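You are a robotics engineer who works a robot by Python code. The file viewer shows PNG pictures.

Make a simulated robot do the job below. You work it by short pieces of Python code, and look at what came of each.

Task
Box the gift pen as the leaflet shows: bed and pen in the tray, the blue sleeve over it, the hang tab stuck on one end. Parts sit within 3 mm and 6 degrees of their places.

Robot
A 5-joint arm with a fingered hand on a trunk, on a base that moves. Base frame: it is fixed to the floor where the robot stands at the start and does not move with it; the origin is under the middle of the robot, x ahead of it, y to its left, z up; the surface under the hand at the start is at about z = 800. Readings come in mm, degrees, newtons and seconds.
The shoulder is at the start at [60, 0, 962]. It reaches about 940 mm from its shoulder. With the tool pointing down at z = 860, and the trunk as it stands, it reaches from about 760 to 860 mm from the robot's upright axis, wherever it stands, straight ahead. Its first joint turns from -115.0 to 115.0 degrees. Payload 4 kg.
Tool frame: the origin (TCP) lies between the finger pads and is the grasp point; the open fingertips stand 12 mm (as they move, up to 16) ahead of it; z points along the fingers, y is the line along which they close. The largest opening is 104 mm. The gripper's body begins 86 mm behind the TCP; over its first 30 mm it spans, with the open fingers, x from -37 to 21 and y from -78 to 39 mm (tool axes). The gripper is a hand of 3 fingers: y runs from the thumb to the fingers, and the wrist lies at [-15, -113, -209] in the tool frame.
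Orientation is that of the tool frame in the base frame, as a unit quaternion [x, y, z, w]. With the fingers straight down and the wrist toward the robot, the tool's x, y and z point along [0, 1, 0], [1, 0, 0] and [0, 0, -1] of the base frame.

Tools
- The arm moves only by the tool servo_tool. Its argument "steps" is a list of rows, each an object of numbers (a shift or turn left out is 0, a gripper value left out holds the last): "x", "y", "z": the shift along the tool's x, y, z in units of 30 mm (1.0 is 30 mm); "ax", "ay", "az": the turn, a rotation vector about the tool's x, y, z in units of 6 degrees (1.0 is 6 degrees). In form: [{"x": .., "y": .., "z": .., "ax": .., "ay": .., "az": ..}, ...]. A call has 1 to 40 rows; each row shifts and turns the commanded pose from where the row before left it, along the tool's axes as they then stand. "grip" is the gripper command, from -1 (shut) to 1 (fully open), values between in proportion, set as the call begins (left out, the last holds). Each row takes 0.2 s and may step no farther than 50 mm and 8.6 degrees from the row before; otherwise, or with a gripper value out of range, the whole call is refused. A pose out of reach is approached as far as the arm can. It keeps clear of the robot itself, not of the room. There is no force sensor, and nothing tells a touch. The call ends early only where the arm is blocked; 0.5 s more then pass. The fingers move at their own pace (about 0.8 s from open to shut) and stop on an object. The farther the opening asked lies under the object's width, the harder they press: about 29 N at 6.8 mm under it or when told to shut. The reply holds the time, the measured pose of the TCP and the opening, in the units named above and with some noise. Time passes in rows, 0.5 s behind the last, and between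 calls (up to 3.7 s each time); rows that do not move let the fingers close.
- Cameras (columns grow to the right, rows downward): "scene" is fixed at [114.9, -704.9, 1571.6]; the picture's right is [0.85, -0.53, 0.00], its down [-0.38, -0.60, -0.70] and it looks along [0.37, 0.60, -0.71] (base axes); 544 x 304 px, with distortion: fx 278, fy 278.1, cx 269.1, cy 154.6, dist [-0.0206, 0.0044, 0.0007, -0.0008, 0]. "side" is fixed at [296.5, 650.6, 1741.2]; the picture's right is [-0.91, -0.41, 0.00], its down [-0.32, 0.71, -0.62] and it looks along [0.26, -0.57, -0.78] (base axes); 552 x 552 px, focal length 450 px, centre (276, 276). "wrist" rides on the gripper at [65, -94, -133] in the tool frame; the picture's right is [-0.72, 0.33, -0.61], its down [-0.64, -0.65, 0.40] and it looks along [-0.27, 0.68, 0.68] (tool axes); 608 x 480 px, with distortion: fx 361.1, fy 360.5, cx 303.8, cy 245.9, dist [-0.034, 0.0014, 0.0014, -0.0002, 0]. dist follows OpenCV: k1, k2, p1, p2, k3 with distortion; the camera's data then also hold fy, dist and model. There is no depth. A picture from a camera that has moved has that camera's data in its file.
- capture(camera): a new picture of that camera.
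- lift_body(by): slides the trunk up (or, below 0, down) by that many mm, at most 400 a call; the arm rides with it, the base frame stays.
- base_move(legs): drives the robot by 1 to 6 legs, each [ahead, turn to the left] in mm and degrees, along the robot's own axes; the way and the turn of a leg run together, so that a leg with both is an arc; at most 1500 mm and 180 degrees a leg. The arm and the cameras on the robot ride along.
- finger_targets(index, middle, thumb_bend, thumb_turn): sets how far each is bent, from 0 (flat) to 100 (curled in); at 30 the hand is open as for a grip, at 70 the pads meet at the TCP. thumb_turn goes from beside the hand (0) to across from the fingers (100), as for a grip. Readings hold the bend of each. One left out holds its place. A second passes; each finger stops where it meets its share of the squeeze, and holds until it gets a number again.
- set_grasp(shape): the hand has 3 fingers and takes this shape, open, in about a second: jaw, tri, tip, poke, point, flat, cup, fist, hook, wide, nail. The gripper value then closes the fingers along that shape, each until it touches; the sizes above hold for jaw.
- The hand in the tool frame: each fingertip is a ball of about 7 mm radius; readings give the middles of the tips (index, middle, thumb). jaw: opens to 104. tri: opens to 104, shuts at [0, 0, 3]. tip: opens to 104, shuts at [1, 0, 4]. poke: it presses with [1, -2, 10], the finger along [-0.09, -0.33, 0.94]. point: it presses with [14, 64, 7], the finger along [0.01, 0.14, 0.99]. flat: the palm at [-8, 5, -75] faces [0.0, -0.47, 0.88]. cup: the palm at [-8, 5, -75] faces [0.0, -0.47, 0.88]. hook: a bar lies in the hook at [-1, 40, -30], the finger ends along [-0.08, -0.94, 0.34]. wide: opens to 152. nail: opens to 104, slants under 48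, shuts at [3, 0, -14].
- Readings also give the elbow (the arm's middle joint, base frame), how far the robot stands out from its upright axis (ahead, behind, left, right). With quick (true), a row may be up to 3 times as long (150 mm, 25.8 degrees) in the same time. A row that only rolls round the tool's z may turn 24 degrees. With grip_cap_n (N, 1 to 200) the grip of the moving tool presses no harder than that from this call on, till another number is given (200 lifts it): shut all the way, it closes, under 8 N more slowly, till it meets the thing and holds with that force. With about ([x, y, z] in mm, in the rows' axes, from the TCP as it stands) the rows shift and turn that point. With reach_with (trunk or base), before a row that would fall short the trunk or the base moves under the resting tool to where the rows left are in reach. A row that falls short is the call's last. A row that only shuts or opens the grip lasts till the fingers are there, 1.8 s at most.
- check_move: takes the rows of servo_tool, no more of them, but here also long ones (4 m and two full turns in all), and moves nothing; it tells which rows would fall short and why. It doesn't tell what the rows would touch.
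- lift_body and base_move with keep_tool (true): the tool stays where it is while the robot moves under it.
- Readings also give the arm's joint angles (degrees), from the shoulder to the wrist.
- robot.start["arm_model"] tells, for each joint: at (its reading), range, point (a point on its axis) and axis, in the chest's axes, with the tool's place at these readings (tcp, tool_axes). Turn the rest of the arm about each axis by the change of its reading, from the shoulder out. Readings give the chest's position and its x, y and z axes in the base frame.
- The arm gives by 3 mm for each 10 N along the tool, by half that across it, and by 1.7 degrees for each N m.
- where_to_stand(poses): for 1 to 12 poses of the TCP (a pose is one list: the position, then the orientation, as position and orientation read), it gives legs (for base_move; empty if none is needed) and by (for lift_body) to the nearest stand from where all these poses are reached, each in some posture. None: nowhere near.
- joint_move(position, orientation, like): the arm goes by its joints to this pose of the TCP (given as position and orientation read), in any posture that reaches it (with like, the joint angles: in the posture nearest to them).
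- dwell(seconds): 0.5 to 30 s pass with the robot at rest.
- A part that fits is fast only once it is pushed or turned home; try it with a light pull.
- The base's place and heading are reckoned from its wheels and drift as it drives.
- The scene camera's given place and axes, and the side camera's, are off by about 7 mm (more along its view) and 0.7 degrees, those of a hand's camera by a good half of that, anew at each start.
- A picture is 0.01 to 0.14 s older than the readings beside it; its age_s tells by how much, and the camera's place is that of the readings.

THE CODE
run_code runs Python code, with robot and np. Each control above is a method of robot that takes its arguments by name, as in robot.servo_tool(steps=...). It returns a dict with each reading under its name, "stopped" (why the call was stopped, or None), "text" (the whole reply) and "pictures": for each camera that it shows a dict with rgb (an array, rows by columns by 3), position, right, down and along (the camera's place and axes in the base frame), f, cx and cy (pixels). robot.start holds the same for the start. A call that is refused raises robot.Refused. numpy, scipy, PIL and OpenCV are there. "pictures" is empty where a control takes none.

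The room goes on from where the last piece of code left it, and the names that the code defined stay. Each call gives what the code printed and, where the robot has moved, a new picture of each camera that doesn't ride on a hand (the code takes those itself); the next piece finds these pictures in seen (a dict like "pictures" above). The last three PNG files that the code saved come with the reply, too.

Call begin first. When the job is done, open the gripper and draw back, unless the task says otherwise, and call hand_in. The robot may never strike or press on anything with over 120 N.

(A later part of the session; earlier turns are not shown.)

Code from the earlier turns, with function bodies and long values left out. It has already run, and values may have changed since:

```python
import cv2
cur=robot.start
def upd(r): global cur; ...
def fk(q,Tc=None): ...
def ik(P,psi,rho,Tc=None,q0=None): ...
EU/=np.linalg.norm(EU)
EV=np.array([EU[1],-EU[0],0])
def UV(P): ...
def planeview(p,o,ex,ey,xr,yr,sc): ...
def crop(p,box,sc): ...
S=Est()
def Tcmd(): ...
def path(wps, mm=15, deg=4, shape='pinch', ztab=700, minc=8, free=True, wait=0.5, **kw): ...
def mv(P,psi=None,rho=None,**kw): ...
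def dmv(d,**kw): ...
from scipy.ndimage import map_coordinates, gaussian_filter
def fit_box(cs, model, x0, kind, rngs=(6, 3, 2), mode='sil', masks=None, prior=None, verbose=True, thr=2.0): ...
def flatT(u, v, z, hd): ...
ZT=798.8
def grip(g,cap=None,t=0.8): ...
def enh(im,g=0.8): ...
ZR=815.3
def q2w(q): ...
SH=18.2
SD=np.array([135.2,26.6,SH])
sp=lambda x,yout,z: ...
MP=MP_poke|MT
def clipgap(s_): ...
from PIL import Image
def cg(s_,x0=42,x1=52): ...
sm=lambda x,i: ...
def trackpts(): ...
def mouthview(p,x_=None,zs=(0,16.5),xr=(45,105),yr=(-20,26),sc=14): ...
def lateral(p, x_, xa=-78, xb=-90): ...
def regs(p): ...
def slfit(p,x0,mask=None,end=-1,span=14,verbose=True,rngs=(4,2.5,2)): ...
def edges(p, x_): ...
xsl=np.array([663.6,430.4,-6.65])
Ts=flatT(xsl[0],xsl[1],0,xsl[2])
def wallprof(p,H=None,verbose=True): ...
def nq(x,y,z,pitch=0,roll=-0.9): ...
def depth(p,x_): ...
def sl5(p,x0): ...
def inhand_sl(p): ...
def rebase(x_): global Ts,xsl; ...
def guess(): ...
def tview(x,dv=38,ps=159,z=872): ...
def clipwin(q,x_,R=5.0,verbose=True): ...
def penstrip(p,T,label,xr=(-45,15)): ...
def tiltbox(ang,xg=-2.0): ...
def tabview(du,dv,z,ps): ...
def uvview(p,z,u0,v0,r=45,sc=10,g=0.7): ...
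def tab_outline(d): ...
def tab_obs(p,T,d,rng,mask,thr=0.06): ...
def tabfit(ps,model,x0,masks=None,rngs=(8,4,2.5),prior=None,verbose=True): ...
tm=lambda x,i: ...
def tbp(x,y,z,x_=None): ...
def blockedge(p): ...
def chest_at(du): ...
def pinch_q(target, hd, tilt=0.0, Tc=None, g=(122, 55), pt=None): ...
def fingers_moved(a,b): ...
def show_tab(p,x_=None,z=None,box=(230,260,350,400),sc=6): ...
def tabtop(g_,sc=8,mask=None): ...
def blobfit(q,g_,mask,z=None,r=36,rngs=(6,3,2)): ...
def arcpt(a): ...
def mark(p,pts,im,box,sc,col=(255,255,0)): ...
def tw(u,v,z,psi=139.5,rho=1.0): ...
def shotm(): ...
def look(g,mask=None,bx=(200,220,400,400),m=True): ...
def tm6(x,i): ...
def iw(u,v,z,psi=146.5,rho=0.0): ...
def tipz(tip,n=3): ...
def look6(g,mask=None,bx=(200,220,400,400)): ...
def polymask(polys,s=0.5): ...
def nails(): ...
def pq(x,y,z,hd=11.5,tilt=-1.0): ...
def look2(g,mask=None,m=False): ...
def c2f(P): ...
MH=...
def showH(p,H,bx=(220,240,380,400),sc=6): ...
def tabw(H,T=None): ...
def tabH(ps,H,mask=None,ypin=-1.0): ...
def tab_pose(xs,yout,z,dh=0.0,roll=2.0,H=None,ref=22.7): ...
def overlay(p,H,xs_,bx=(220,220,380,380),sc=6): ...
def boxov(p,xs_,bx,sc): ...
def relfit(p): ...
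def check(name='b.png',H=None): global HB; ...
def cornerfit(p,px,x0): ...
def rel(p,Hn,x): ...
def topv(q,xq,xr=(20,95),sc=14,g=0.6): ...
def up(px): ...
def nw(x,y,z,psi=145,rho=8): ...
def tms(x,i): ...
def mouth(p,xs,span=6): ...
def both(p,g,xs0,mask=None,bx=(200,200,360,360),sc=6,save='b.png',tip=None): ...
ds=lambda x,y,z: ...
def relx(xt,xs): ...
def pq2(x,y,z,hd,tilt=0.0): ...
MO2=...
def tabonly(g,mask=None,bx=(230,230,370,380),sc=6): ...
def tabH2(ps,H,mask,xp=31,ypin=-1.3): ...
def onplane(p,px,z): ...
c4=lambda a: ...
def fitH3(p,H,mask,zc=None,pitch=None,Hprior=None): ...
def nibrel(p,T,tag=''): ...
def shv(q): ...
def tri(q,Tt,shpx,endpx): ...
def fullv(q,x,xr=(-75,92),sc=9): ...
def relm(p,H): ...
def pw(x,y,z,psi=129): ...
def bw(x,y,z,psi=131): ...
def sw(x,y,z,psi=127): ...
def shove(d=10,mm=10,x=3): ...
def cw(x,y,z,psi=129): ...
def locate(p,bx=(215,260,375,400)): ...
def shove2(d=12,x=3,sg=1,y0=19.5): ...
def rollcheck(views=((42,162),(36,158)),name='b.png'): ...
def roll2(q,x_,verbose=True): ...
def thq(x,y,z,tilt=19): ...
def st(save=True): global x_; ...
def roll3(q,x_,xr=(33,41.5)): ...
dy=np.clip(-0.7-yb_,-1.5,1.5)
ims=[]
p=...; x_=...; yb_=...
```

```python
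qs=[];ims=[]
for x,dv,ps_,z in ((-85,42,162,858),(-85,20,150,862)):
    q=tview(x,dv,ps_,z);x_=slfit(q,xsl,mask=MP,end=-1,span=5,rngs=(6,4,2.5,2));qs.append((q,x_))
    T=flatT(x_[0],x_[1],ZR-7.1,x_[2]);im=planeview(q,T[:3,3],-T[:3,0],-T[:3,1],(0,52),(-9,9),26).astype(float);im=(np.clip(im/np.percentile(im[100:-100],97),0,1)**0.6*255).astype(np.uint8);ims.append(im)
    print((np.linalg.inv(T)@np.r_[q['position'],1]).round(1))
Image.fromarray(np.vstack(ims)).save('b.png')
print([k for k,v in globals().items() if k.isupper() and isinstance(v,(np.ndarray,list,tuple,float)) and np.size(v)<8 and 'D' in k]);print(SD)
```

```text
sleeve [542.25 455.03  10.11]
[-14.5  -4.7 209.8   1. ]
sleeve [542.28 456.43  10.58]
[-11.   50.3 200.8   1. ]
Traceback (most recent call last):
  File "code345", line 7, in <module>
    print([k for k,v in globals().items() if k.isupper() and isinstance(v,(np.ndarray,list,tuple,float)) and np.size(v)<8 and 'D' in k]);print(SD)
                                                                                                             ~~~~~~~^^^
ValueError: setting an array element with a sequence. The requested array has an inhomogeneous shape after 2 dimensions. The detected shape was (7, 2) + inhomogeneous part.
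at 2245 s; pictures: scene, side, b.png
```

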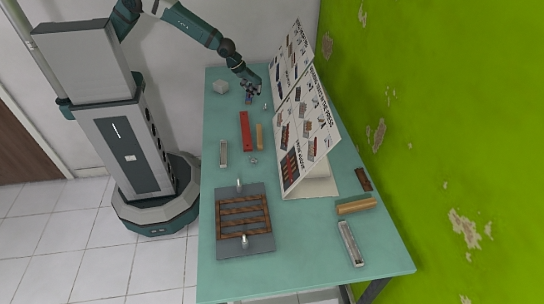

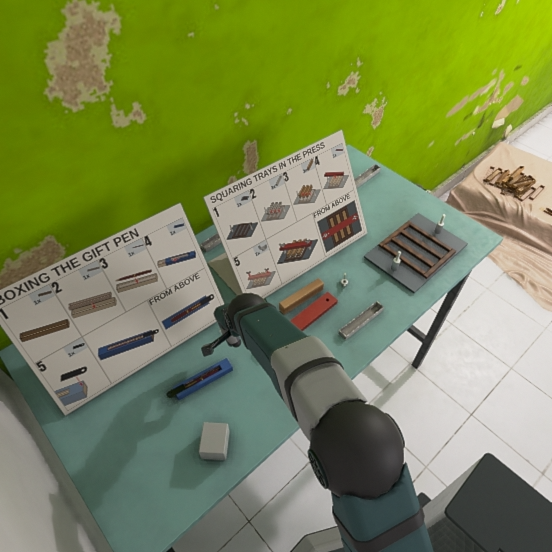

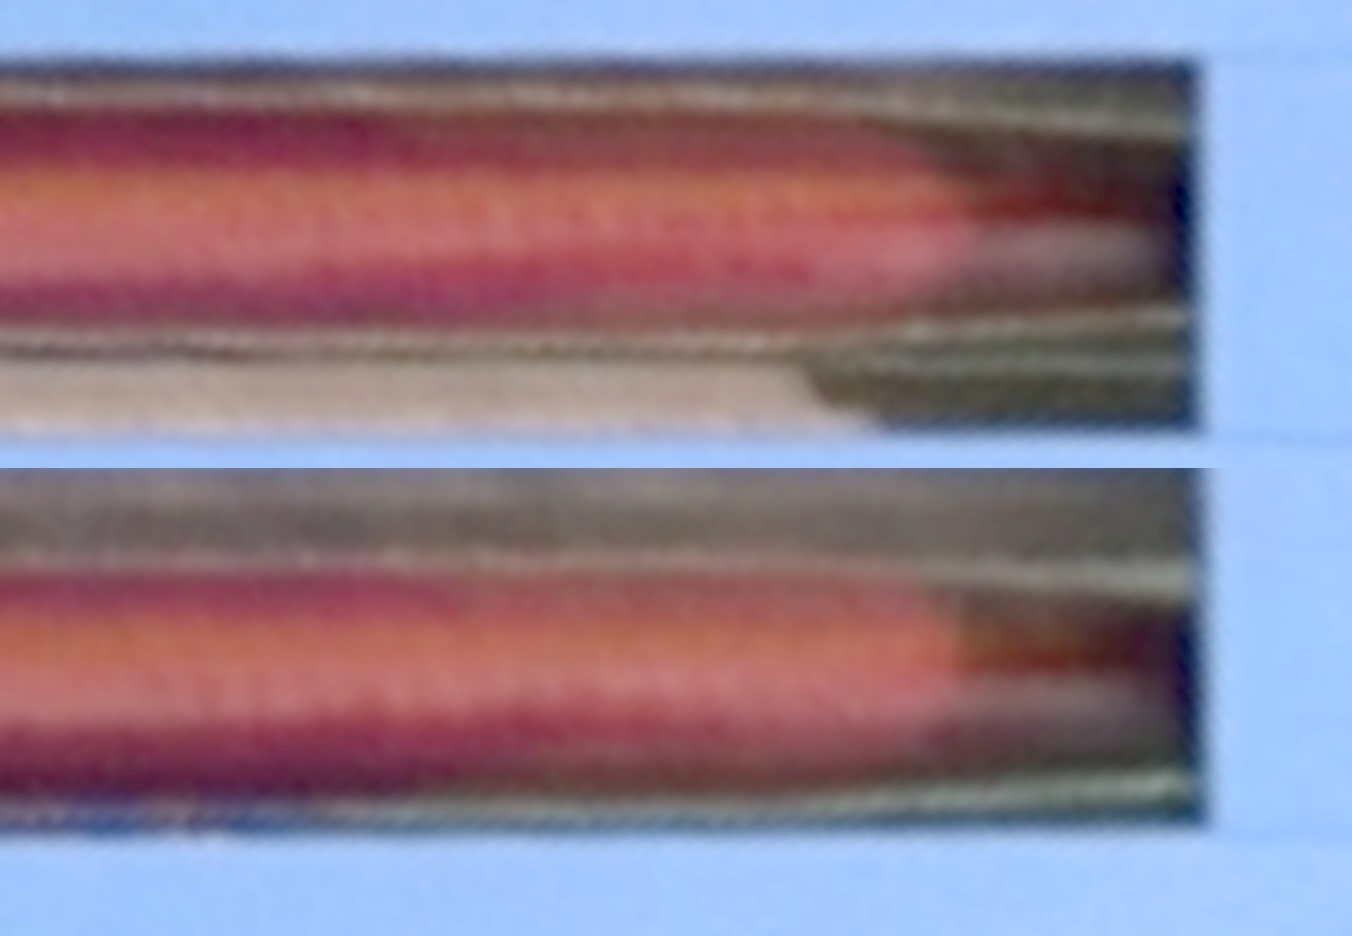

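```python
import io,contextlib
def rc():
    with contextlib.redirect_stdout(io.StringIO()) as s: r=rollcheck()
    L=[l for l in s.getvalue().split('\n') if l.startswith('clip')]
    print('   roll %.1f'%r,[l.split('roll')[1].strip() for l in L],'pen y',[l.split('[[')[1].split(',')[0] for l in L],'box',xsl.round(1));return r
def px(): return float(np.clip(4+(xsl[2]-8)*0.6,-2,10))
rebase(qs[0][1]);log=[]
for k in range(2):
    print('far slide');shove2(13,sg=1,y0=18.5,x=px());r_=rc();log.append(r_)
    if abs(r_)<3.5: break
    print('near tap');shove2(24,sg=-1,y0=31,x=8-px());r_=rc();log.append(r_)
    if abs(r_)<3.5: break
```

```text
far slide
   roll -12.5 ['-12.4 band x 3.5', '-12.7 band x 3.5'] pen y ['1.43', '1.09'] box [544.4 441.6   9.5]
near tap
   roll -12.8 ['-12.9 band x 3.6', '-12.6 band x 3.4'] pen y ['0.06', '-0.33'] box [540.7 457.3  11.9]
far slide
   roll -21.8 ['-22.1 band x 3.7', '-21.6 band x 3.5'] pen y ['-1.0', '-1.45'] box [544.1 442.7  11.7]
near tap
   roll -13.0 ['-13.1 band x 3.5', '-12.8 band x 3.6'] pen y ['0.62', '0.3'] box [539.7 458.3  12.8]
at 2302 s; pictures: scene, side, b.png
```

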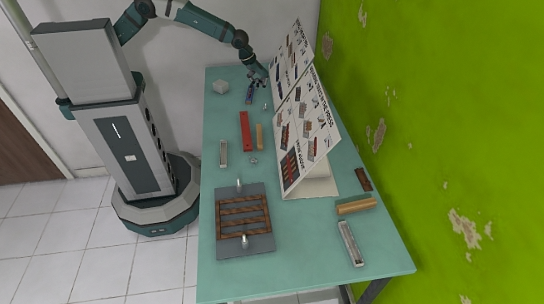

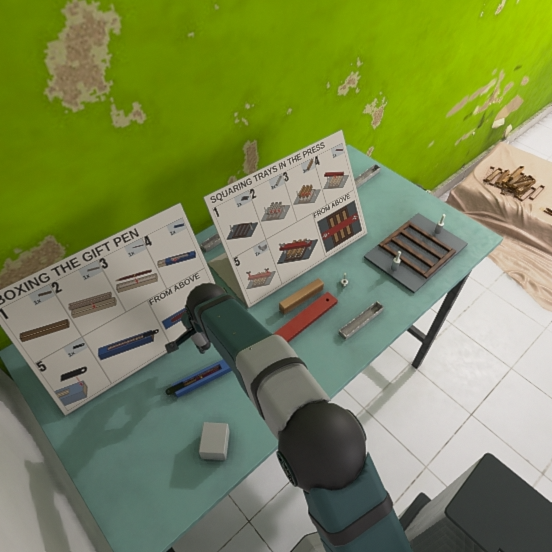

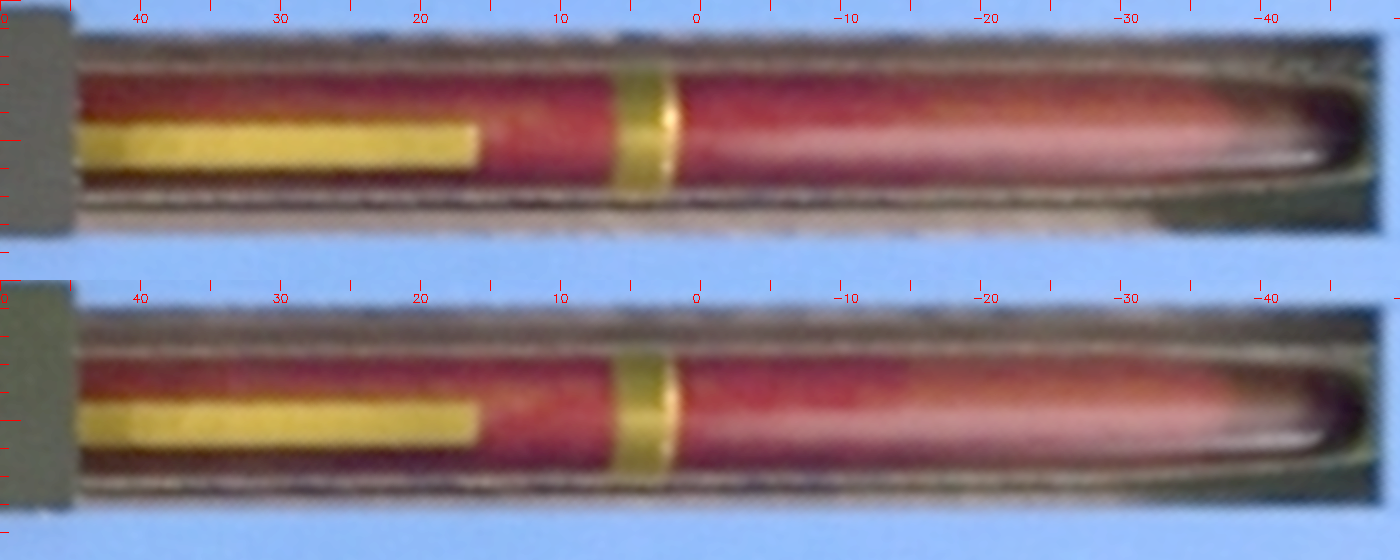

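```python
def slowback(d,x):
    path([sw(x,27,60),sw(x,25,10.5)],mm=8,shape='poke')
    path([sw(x,20.3-d,10.5)],mm=1.5,shape='poke',free=False)
    path([sw(x,25-d,10.5),sw(x,26-d,55)],mm=5,shape='poke');rebase(np.r_[UV(sp(0,-d,0))[:2],xsl[2]])
def findbox(dv=0,dh=0):
    q=tview(-25,42+dv,162,866);best=None
    T=flatT(xsl[0],xsl[1],ZT+SH,0);im=planeview(q,T[:3,3],EU,-EV,(-90,100),(-70,70),2).astype(float);m=(im[...,2]>1.35*im[...,0])&(im[...,2]>1.15*im[...,1])&(im[...,2]>60)
    n,lab,st_,ce=cv2.connectedComponentsWithStats(m.astype(np.uint8));k=1+np.argmax(st_[1:,4]);yy,xx=np.where(lab==k);P=np.c_[xx/2-90+xsl[0],yy/2-70+xsl[1]].astype(np.float32)
    (cx,cy),(w,h),a=cv2.minAreaRect(P);a=a if w>h else a-90;a=(a+90)%180-90;print('blob',np.round([cx,cy,a,max(w,h),min(w,h)],1));rebase([cx,cy,a])
slowback(22,5.5);findbox();rc()
shove2(42,sg=-1,y0=42,x=3);findbox();r_=rc()
```

```text
big error [ 2.18 -1.88  2.06]
blob [545.8 438.8  15.6 135.6  28. ]
   roll -13.0 ['-13.1 band x 3.2', '-12.8 band x 3.4'] pen y ['0.47', '0.25'] box [546.5 438.9  15.6]
blob [541.1 458.4  20.9 135.4  27.8]
   roll -9.0 ['-9.5 band x 3.2', '-8.6 band x 3.8'] pen y ['0.81', '0.62'] box [539.5 458.7  20.6]
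at 2334 s; pictures: scene, side, b.png
```

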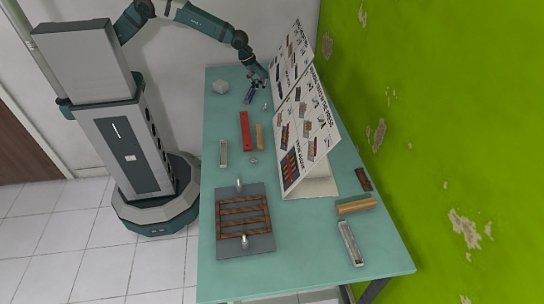

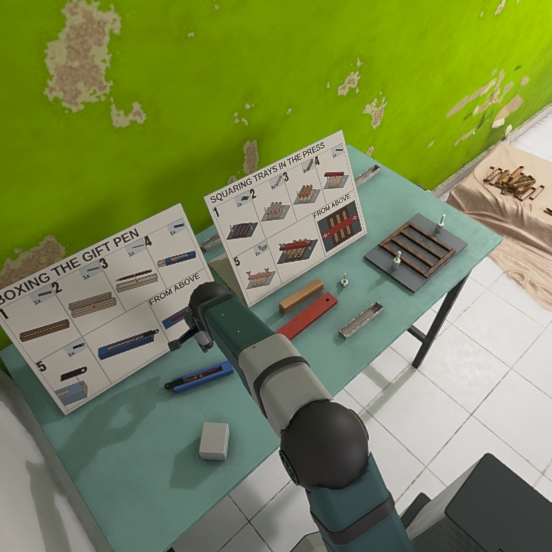

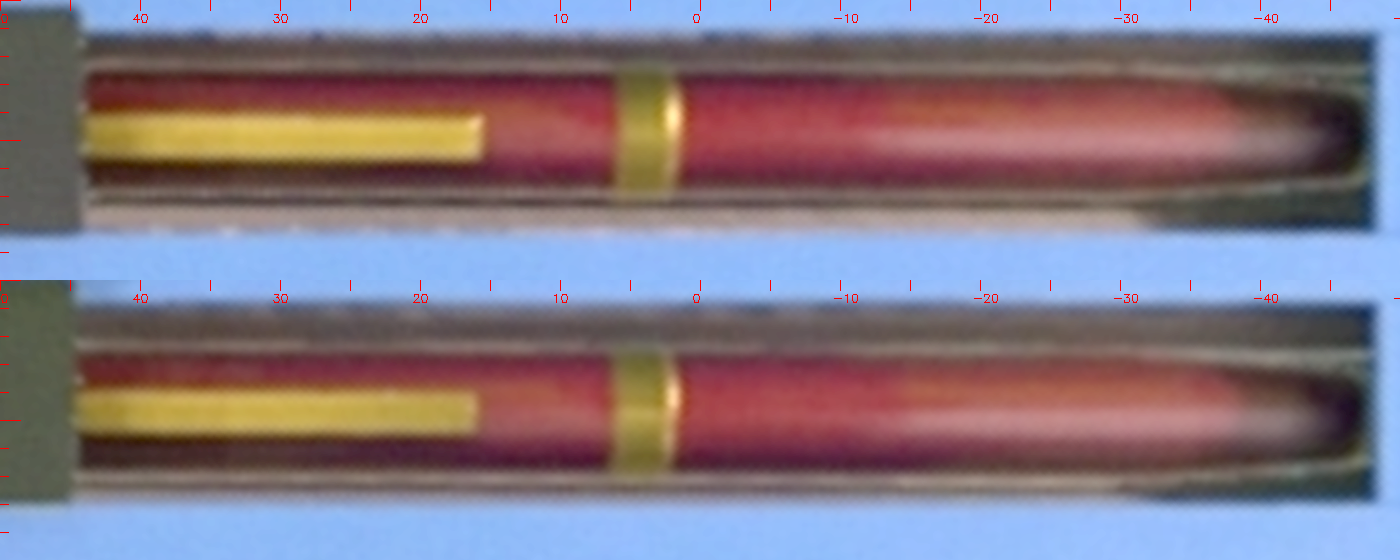

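```python
slowback(27,24);rebase(xsl+[0,4,-8]);findbox();rc()
```

```text
blob [543.4 437.1   7.9 135.7  27.9]
   roll -12.8 ['-12.5 band x 3.5', '-13.1 band x 3.4'] pen y ['1.01', '0.88'] box [544.  437.4   7.5]
at 2351 s; pictures: scene, side, b.png
```

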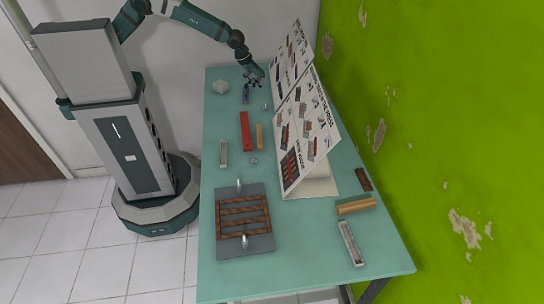

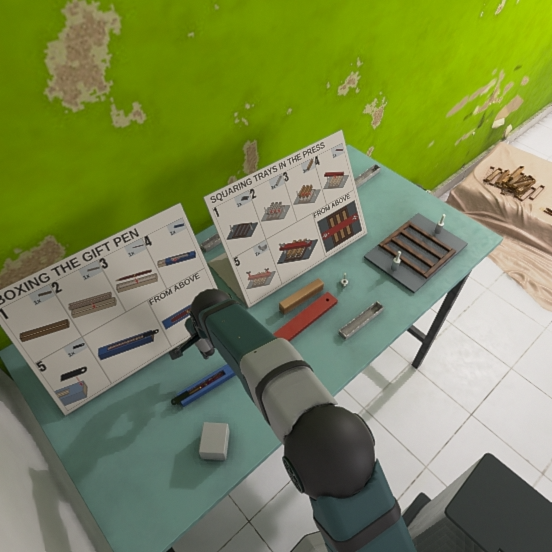

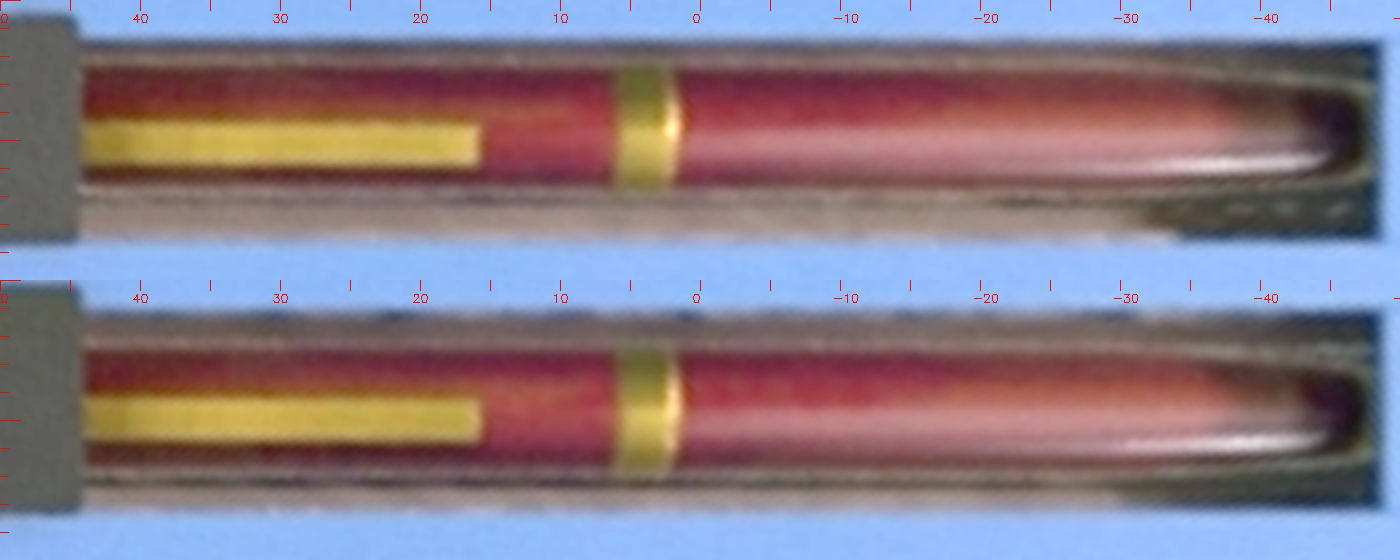

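```python
mv(sp(-38,0,885),158,0,shape='poke',mm=15)
upd(robot.set_grasp(shape='flat'));upd(robot.set_grasp(shape='nail'));grip(-0.45,12,1.0);grip(-0.58,4,2.0)
NTH=np.array([2.2,-14.8,-6.0])
def pens(q,x_,segs=((-25,-12),(-8,0),(7.5,14),(19,30),(31,41))):
    T=flatT(x_[0],x_[1],ZR-7.1,x_[2]);sc=20;cam=np.linalg.inv(T)@np.r_[q['position'],1];o=[]
    for a,b in segs:
        pr=planeview(q,T[:3,3],T[:3,0],-T[:3,1],(a,b),(-10,10),sc).astype(float).mean(1);ys=10-np.arange(len(pr))/sc;g=np.gradient(gaussian_filter(pr[:,1],1.5))
        def edge(g,lo,hi):
            m=(ys>lo)&(ys<hi);k=np.argmax(np.where(m,g,-1e9));w=np.clip(g-0.5*g[k],0,None)*(np.abs(ys-ys[k])<0.5);return w@ys/w.sum()
        cs=np.arange(-1.0,2.4,0.05);I=lambda a,y:np.interp(-y,-ys,a);c=cs[np.argmax(I(-g,cs+4.3)+I(g,cs-4.3))];o.append((edge(-g,c+3.9,c+4.7)+edge(g,c-4.7,c-3.9))/2)
    return np.round(o,2)
def st(save=True,xr=(-60,70)):
    global x_
    p=shotm();h=np.radians(x_[2]);ax=np.array([np.cos(h),np.sin(h)]);c0=x_.copy()
    x_=fit_box([p],sm,x_,'bg',rngs=(5,2.5,2),masks=[MO2],prior=lambda x:np.r_[5*((x[:2]-c0[:2])@ax)],verbose=False);x_[:2]+=mouth(p,x_,4)[0]*ax
    n=np.linalg.inv(flatT(x_[0],x_[1],ZT+SH,x_[2]))@p['T']@np.r_[NTH,1];r,s=roll3(p,x_,(22,41))
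    print('nail x %.1f y %.2f z %.2f'%(n[0],-n[1],n[2]),'|',s,'| box',x_.round(1),cur['finger_gap'],cur['fingertips'][2],pens(p,x_))
    if save: Image.fromarray(fullv(p,x_,xr=xr,sc=11)).save('b.png')
    return r,np.array([n[0],-n[1],n[2]]),p
x_=xsl.copy()
path([thq(-37.5,-0.5,25),thq(-37.5,-0.5,3)],mm=6);r_,n,p=st()
```

```text
grip -0.45 gap 27.8 [[2.2, 20.9, -14.2], [-9.7, -4.0, -46.9], [2.4, -21.7, -14.7]] [71.0, 93.0, 50.0, 100.0]
grip -0.58 gap 21.4 [[2.0, 18.3, -14.1], [-9.0, -3.9, -47.1], [2.0, -17.6, -14.8]] [72.0, 93.0, 50.0, 100.0]
nail x -37.8 y -1.33 z 2.61 | clip 0.96 w 3.02 pen 0.84 w 8.77 view 12.9 roll -11.7 | box [544.2 439.2   7.4] 21.4 [2.0, -17.6, -14.8] [ 0.54  0.66 -0.48 -0.28  0.85]
at 2364 s; pictures: scene, side, b.png
```

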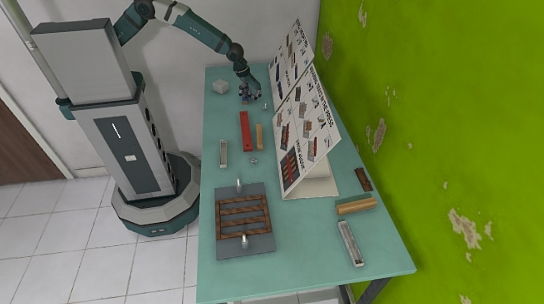

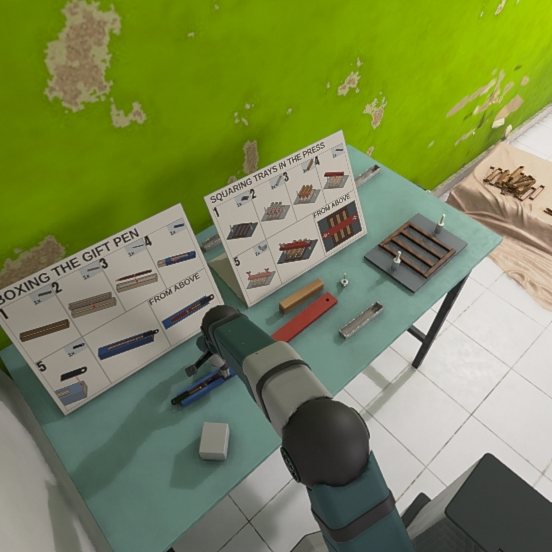

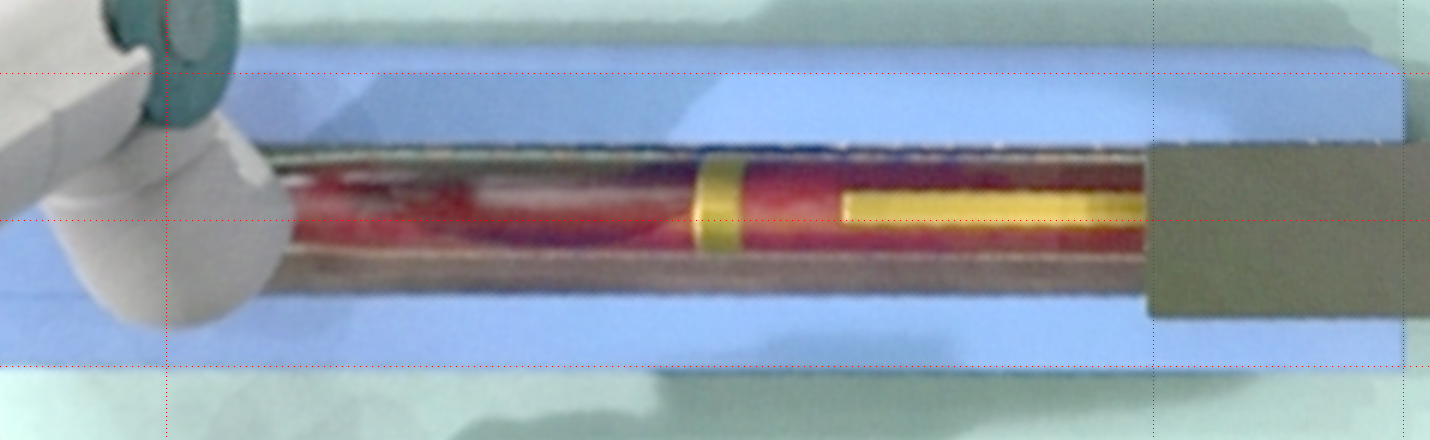

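```python
dmv(ds(0.3,0.5,-4.0),mm=0.8,free=False);r_,n,p=st(False)
dmv(ds(0,np.clip(-0.7-n[1],-1,1),np.clip(-3.2-n[2],-2.2,0)),mm=0.4,free=False);r_,n,p=st();print(tipz(NTH,2)[2]-ZT-SH,(Tcmd()@np.r_[NTH,1])[2]-ZT-SH,cur['fingertips'])
```

```text
nail x -35.8 y -0.76 z -0.91 | clip 0.95 w 3.03 pen 0.81 w 8.76 view 13.0 roll -11.6 | box [544.1 438.8   7.4] 21.4 [2.0, -17.6, -14.8] [ 0.54  0.63  0.72 -0.32  0.82]
code349:10: RuntimeWarning: invalid value encountered in scalar divide
  m=(ys>lo)&(ys<hi);k=np.argmax(np.where(m,g,-1e9));w=np.clip(g-0.5*g[k],0,None)*(np.abs(ys-ys[k])<0.5);return w@ys/w.sum()
nail x -37.2 y -0.87 z -2.43 | clip 0.99 w 3.03 pen 0.83 w 8.77 view 13.1 roll -11.5 | box [544.9 439.    7.4] 21.4 [2.0, -17.6, -14.8] [ 0.53   nan -0.36 -0.27  0.85]
-2.4089894634704017 -3.229831552414179 [[2.0, 18.3, -14.1], [-9.0, -3.9, -47.1], [2.0, -17.6, -14.8]]
at 2369 s; pictures: scene, side, b.png
```

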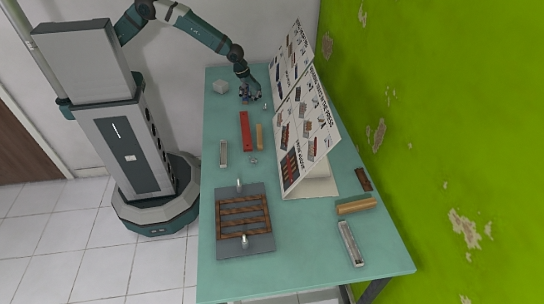

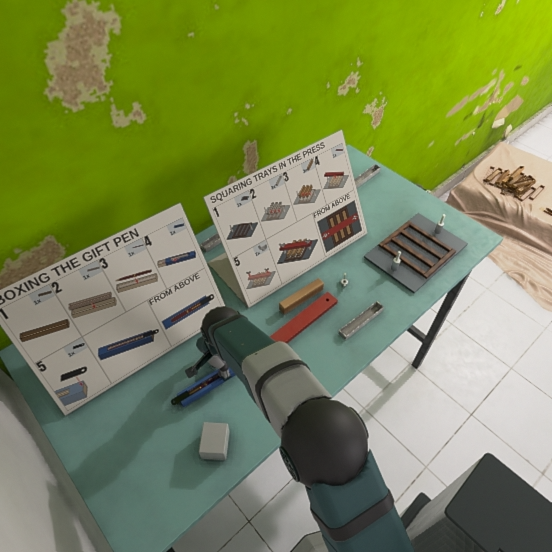

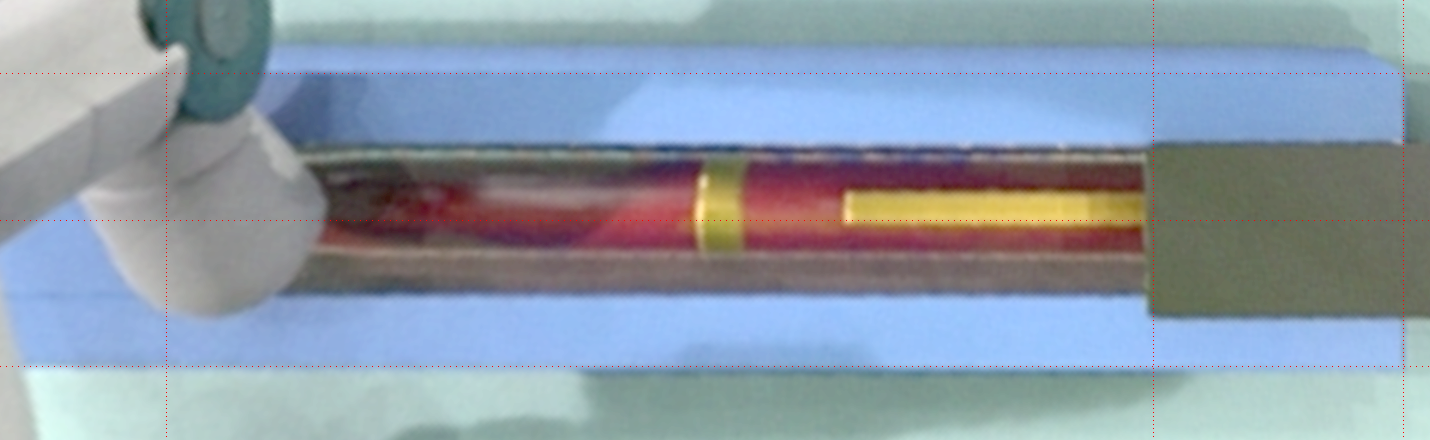

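```python
dmv(ds(0,0,-0.9),mm=0.3,free=False);r_,n,p=st(False);print(tipz(NTH,2)[2]-ZT-SH,(Tcmd()@np.r_[NTH,1])[2]-ZT-SH,cur['fingertips'])
grip(-0.645,4,1.2);r_,n,p=st()
```

```text
nail x -36.4 y 0.26 z -3.47 | clip 1.00 w 3.05 pen 0.84 w 8.78 view 13.1 roll -11.6 | box [543.7 437.8   8. ] 22.2 [2.0, -18.4, -14.5] [ 0.54 -0.6   0.75 -0.21  0.85]
-3.4464401809245366 -4.129831552241466 [[2.0, 18.3, -14.1], [-9.0, -3.9, -47.1], [2.0, -18.4, -14.5]]
grip -0.645 gap 17.8 [[3.4, 15.9, -12.9], [-8.8, -3.8, -47.2], [1.9, -17.3, -15.0]] [72.0, 93.0, 50.0, 100.0]
nail x -36.4 y -0.06 z -3.42 | clip 0.99 w 3.05 pen 0.84 w 8.80 view 13.2 roll -11.7 | box [543.6 438.    7.9] 17.8 [1.9, -17.3, -15.0] [ 0.51  0.63 -0.38 -0.29  0.86]
at 2373 s; pictures: scene, side, b.png
```

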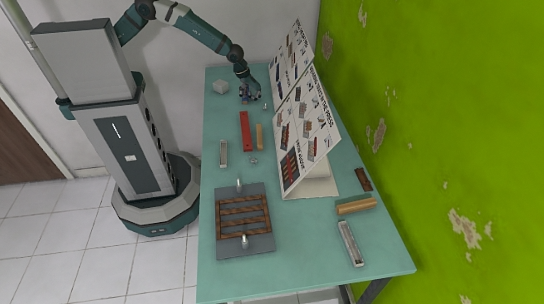

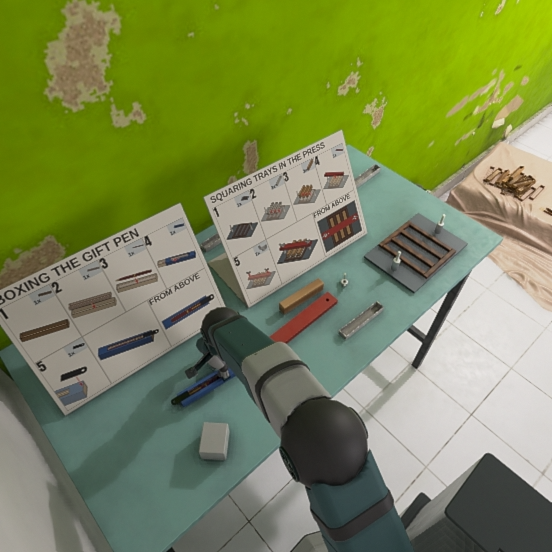

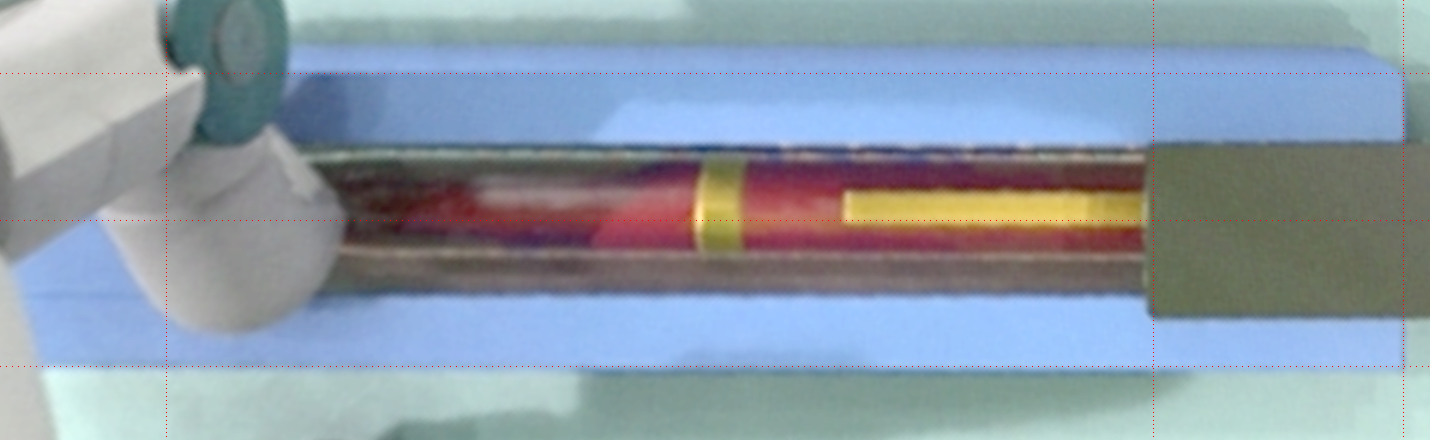

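```python
dmv(ds(0,0,-1.0),mm=0.3,free=False);r_,n,p=st();print(tipz(NTH,2)[2]-ZT-SH,(Tcmd()@np.r_[NTH,1])[2]-ZT-SH,cur['fingertips'])
Image.fromarray(enh(crop(p,(240,260,360,390),7),0.55)).save('a.png')
```

```text
nail x -36.3 y 0.15 z -4.18 | clip 0.95 w 3.04 pen 0.79 w 8.78 view 13.2 roll -11.6 | box [544.  437.6   8. ] 17.8 [1.9, -17.3, -15.0] [ 0.57 -0.56  0.72  0.78  0.8 ]
-4.146300170413223 -5.129831552050359 [[3.4, 15.9, -12.9], [-8.8, -3.8, -47.2], [3.5, -16.5, -15.2]]
at 2376 s; pictures: scene, side, b.png, a.png
```

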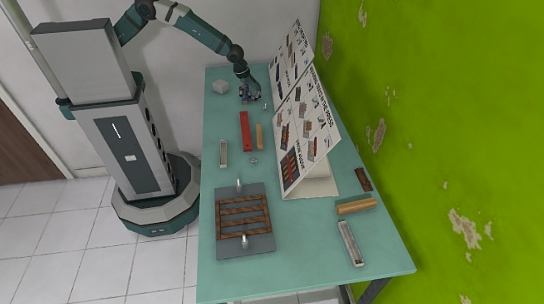

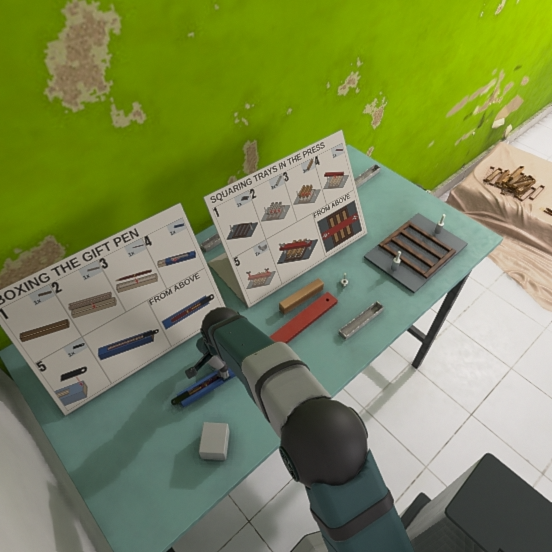

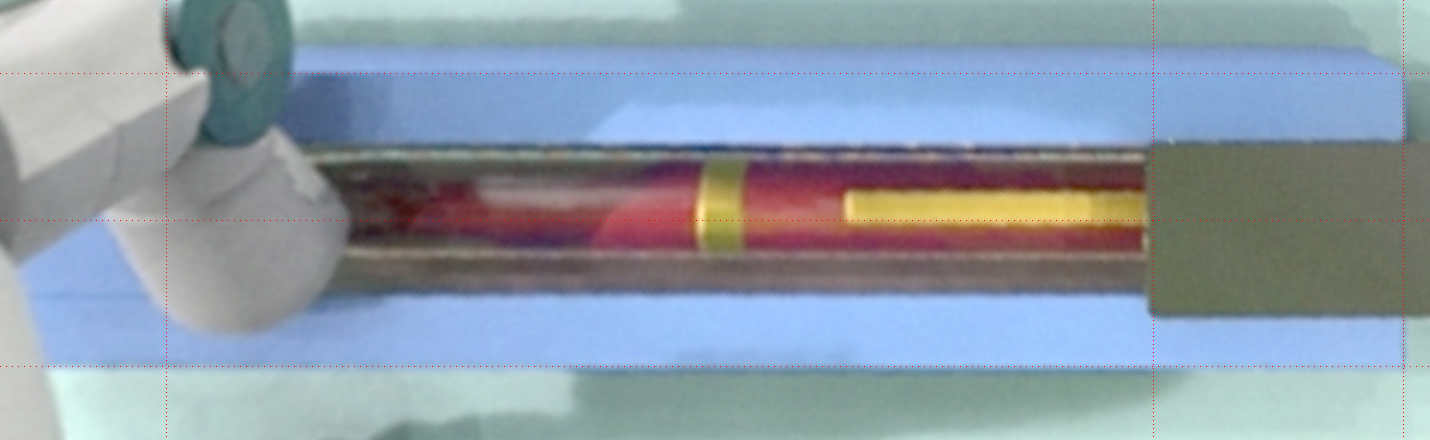

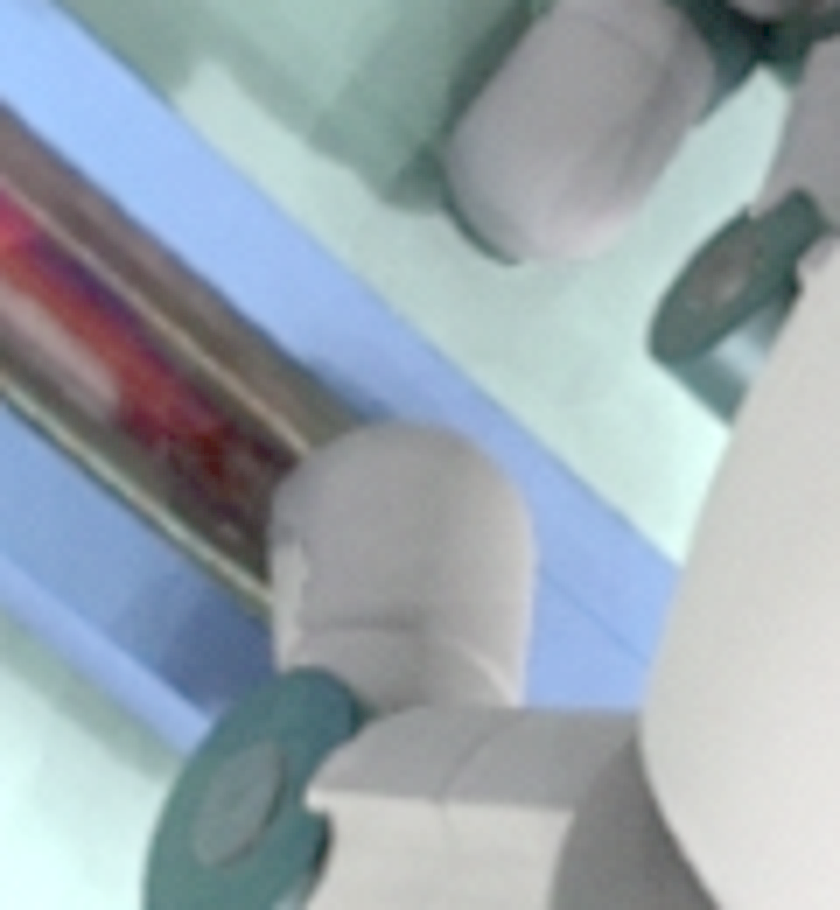

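```python
ims=[]
for g_ in (-0.575,-0.66):
    grip(g_,4,1.5);r_,n,p=st(False);ims.append(fullv(p,x_,xr=(-60,70),sc=11))
Image.fromarray(np.vstack(ims)).save('b.png')
```

```text
grip -0.575 gap 22.8 [[2.8, 18.0, -14.1], [-8.8, -3.8, -47.2], [1.6, -18.4, -15.8]] [72.0, 93.0, 50.0, 100.0]
nail x -36.4 y 1.26 z -4.61 | clip 0.92 w 3.03 pen 0.79 w 8.78 view 12.9 roll -11.6 | box [544.3 436.7   8.2] 22.8 [1.6, -18.4, -15.8] [ 0.5   0.59 -0.38   nan  0.79]
grip -0.66 gap 18.2 [[2.8, 17.6, -13.0], [-9.1, -4.0, -47.1], [1.1, -16.2, -15.0]] [72.0, 93.0, 50.0, 100.0]
nail x -36.6 y 0.09 z -3.71 | clip 0.85 w 3.03 pen 0.72 w 8.79 view 13.0 roll -11.7 | box [544.3 437.7   7.7] 18.2 [1.1, -16.2, -15.0] [ 0.52  0.6   0.66 -0.43  0.72]
at 2381 s; pictures: scene, side, b.png
```

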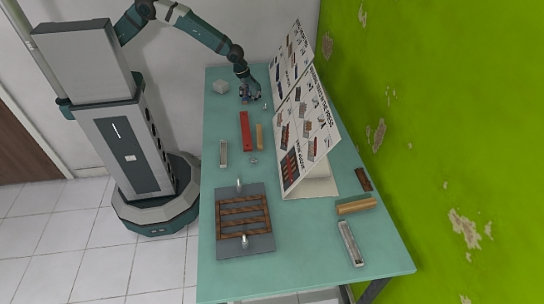

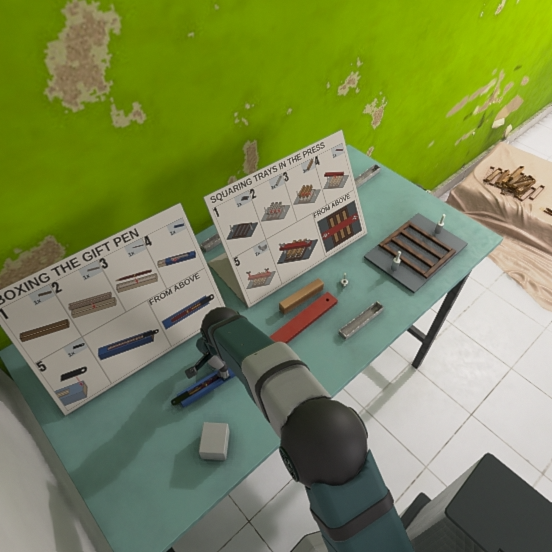

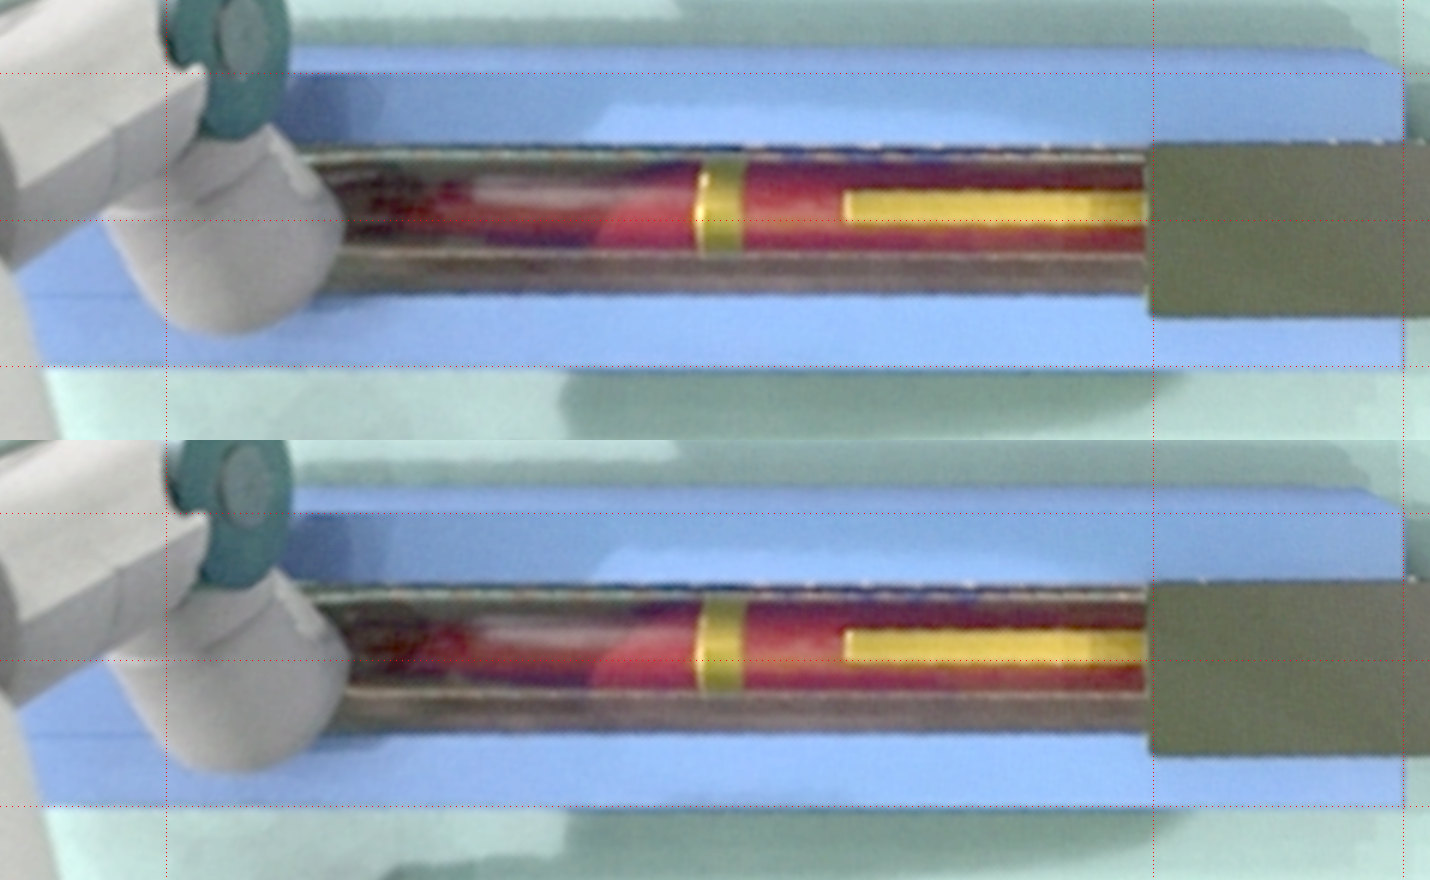

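```python
dmv(ds(0,0,3),mm=0.6,wait=0);dmv(ds(0,1,25),mm=4);rebase(x_)
grip(-0.69,12,1.0);IB=np.array([2.7,15.6,-13.7]);print(cur['fingertips'])
def ibq(x,y,z,tilt):
    q,T,lean,c=pinch_q(sp(x,y,ZT+SH+7+z),xsl[2],tilt,g=(135,7),pt=IB);return q2w(q)
for tl in (-8,-17):
    w=ibq(28,0,-3,tl);q_,_=ik(w[0],w[1],w[2],S.Tc);T=fk(q_,S.Tc);print(np.round(w[1:],1),[(np.linalg.inv(Ts)@T@np.r_[v,1])[:3].round(1)-[0,0,ZT] for v in list(nails())+[np.array(f) for f in cur['fingertips']]])
path([ibq(0,0,35,5),ibq(28,0,20,-8),ibq(28,0,3,-8)],mm=6,deg=3)
def st2(save=True):
    global x_
    p=shotm();h=np.radians(x_[2]);ax=np.array([np.cos(h),np.sin(h)]);c0=x_.copy()
    x_=fit_box([p],sm,x_,'bg',rngs=(5,2.5,2),masks=[MO2|MH],prior=lambda x:np.r_[5*((x[:2]-c0[:2])@ax),1*(x[2]-c0[2])],verbose=False);x_[:2]+=mouth(p,x_,4)[0]*ax
    n=np.linalg.inv(flatT(x_[0],x_[1],ZT+SH+7,x_[2]))@p['T']@np.r_[IB,1]
    print('ball x %.1f y %.2f bottom z %.2f'%(n[0],-n[1],n[2]),'| box',x_.round(1),cur['fingertips'][0],'cmd z %.2f'%((Tcmd()@np.r_[IB,1])[2]-ZT-SH-7))
    if save: Image.fromarray(fullv(p,x_,xr=(0,90),sc=14)).save('b.png')
    return np.array([n[0],-n[1],n[2]]),p
n,p=st2()
```

```text
grip -0.69 gap 17.3 [[3.3, 15.7, -12.6], [-9.1, -4.0, -47.1], [2.8, -17.0, -15.5]] [73.0, 93.0, 50.0, 100.0]
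[[3.3, 15.7, -12.6], [-9.1, -4.0, -47.1], [2.8, -17.0, -15.5]]
[135.    0.9] [array([28.7,  2.7, 11.6]), array([28.2, 27.3, 10.9]), array([28.6, -0.3, 21.1]), array([15.8, 24. , 52.4]), array([28.1, 32.5, 19.4])]
[126.    0.8] [array([28.7,  1. , 11.4]), array([28.2, 25.2,  6.8]), array([28.6, -0.4, 21.2]), array([15.8, 28.5, 48.3]), array([28.1, 31.7, 14.4])]
ball x 29.4 y -1.29 bottom z 3.48 | box [542.6 439.1   7.6] [3.3, 15.7, -12.6] cmd z 3.04
at 2390 s; pictures: scene, side, b.png
```

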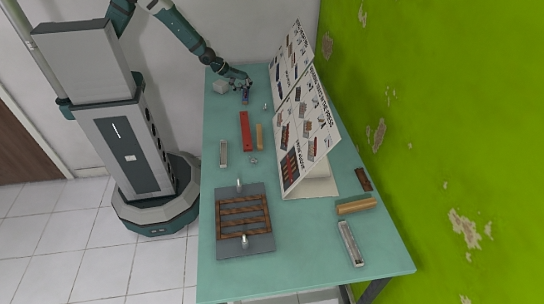

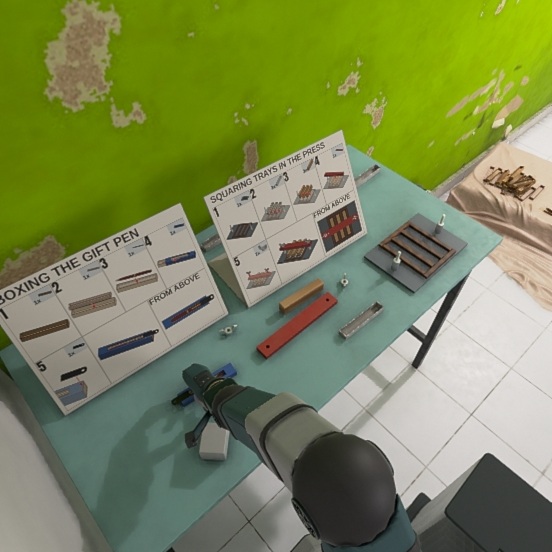

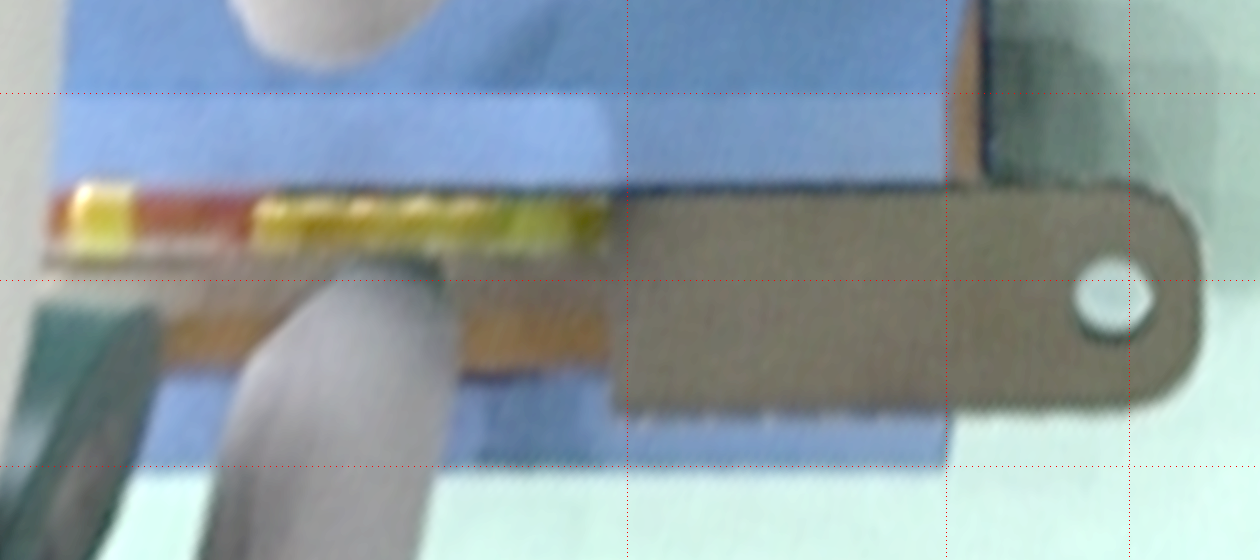

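```python
print(S.P,S.psi,S.rho)
b,p=st2()
Image.fromarray(p['rgb']).save('a.png')
print(ibq(29.4,-0.7,3.5,-8),ibq(29.4,-0.7,3.5,-16))
```

```text
[621.27 351.25 811.27] 134.99561204907005 0.8875402475122738
ball x 29.3 y -1.42 bottom z 3.48 | box [542.6 439.4   7.3] [3.3, 15.7, -12.6] cmd z 3.04
(array([621.4 , 352.86, 811.73]), np.float64(134.9849682412184), np.float64(1.0414596577414366)) (array([623.4 , 351.67, 809.99]), np.float64(126.98442343006332), np.float64(1.0125293770383565))
at 2390 s; pictures: b.png, a.png
```

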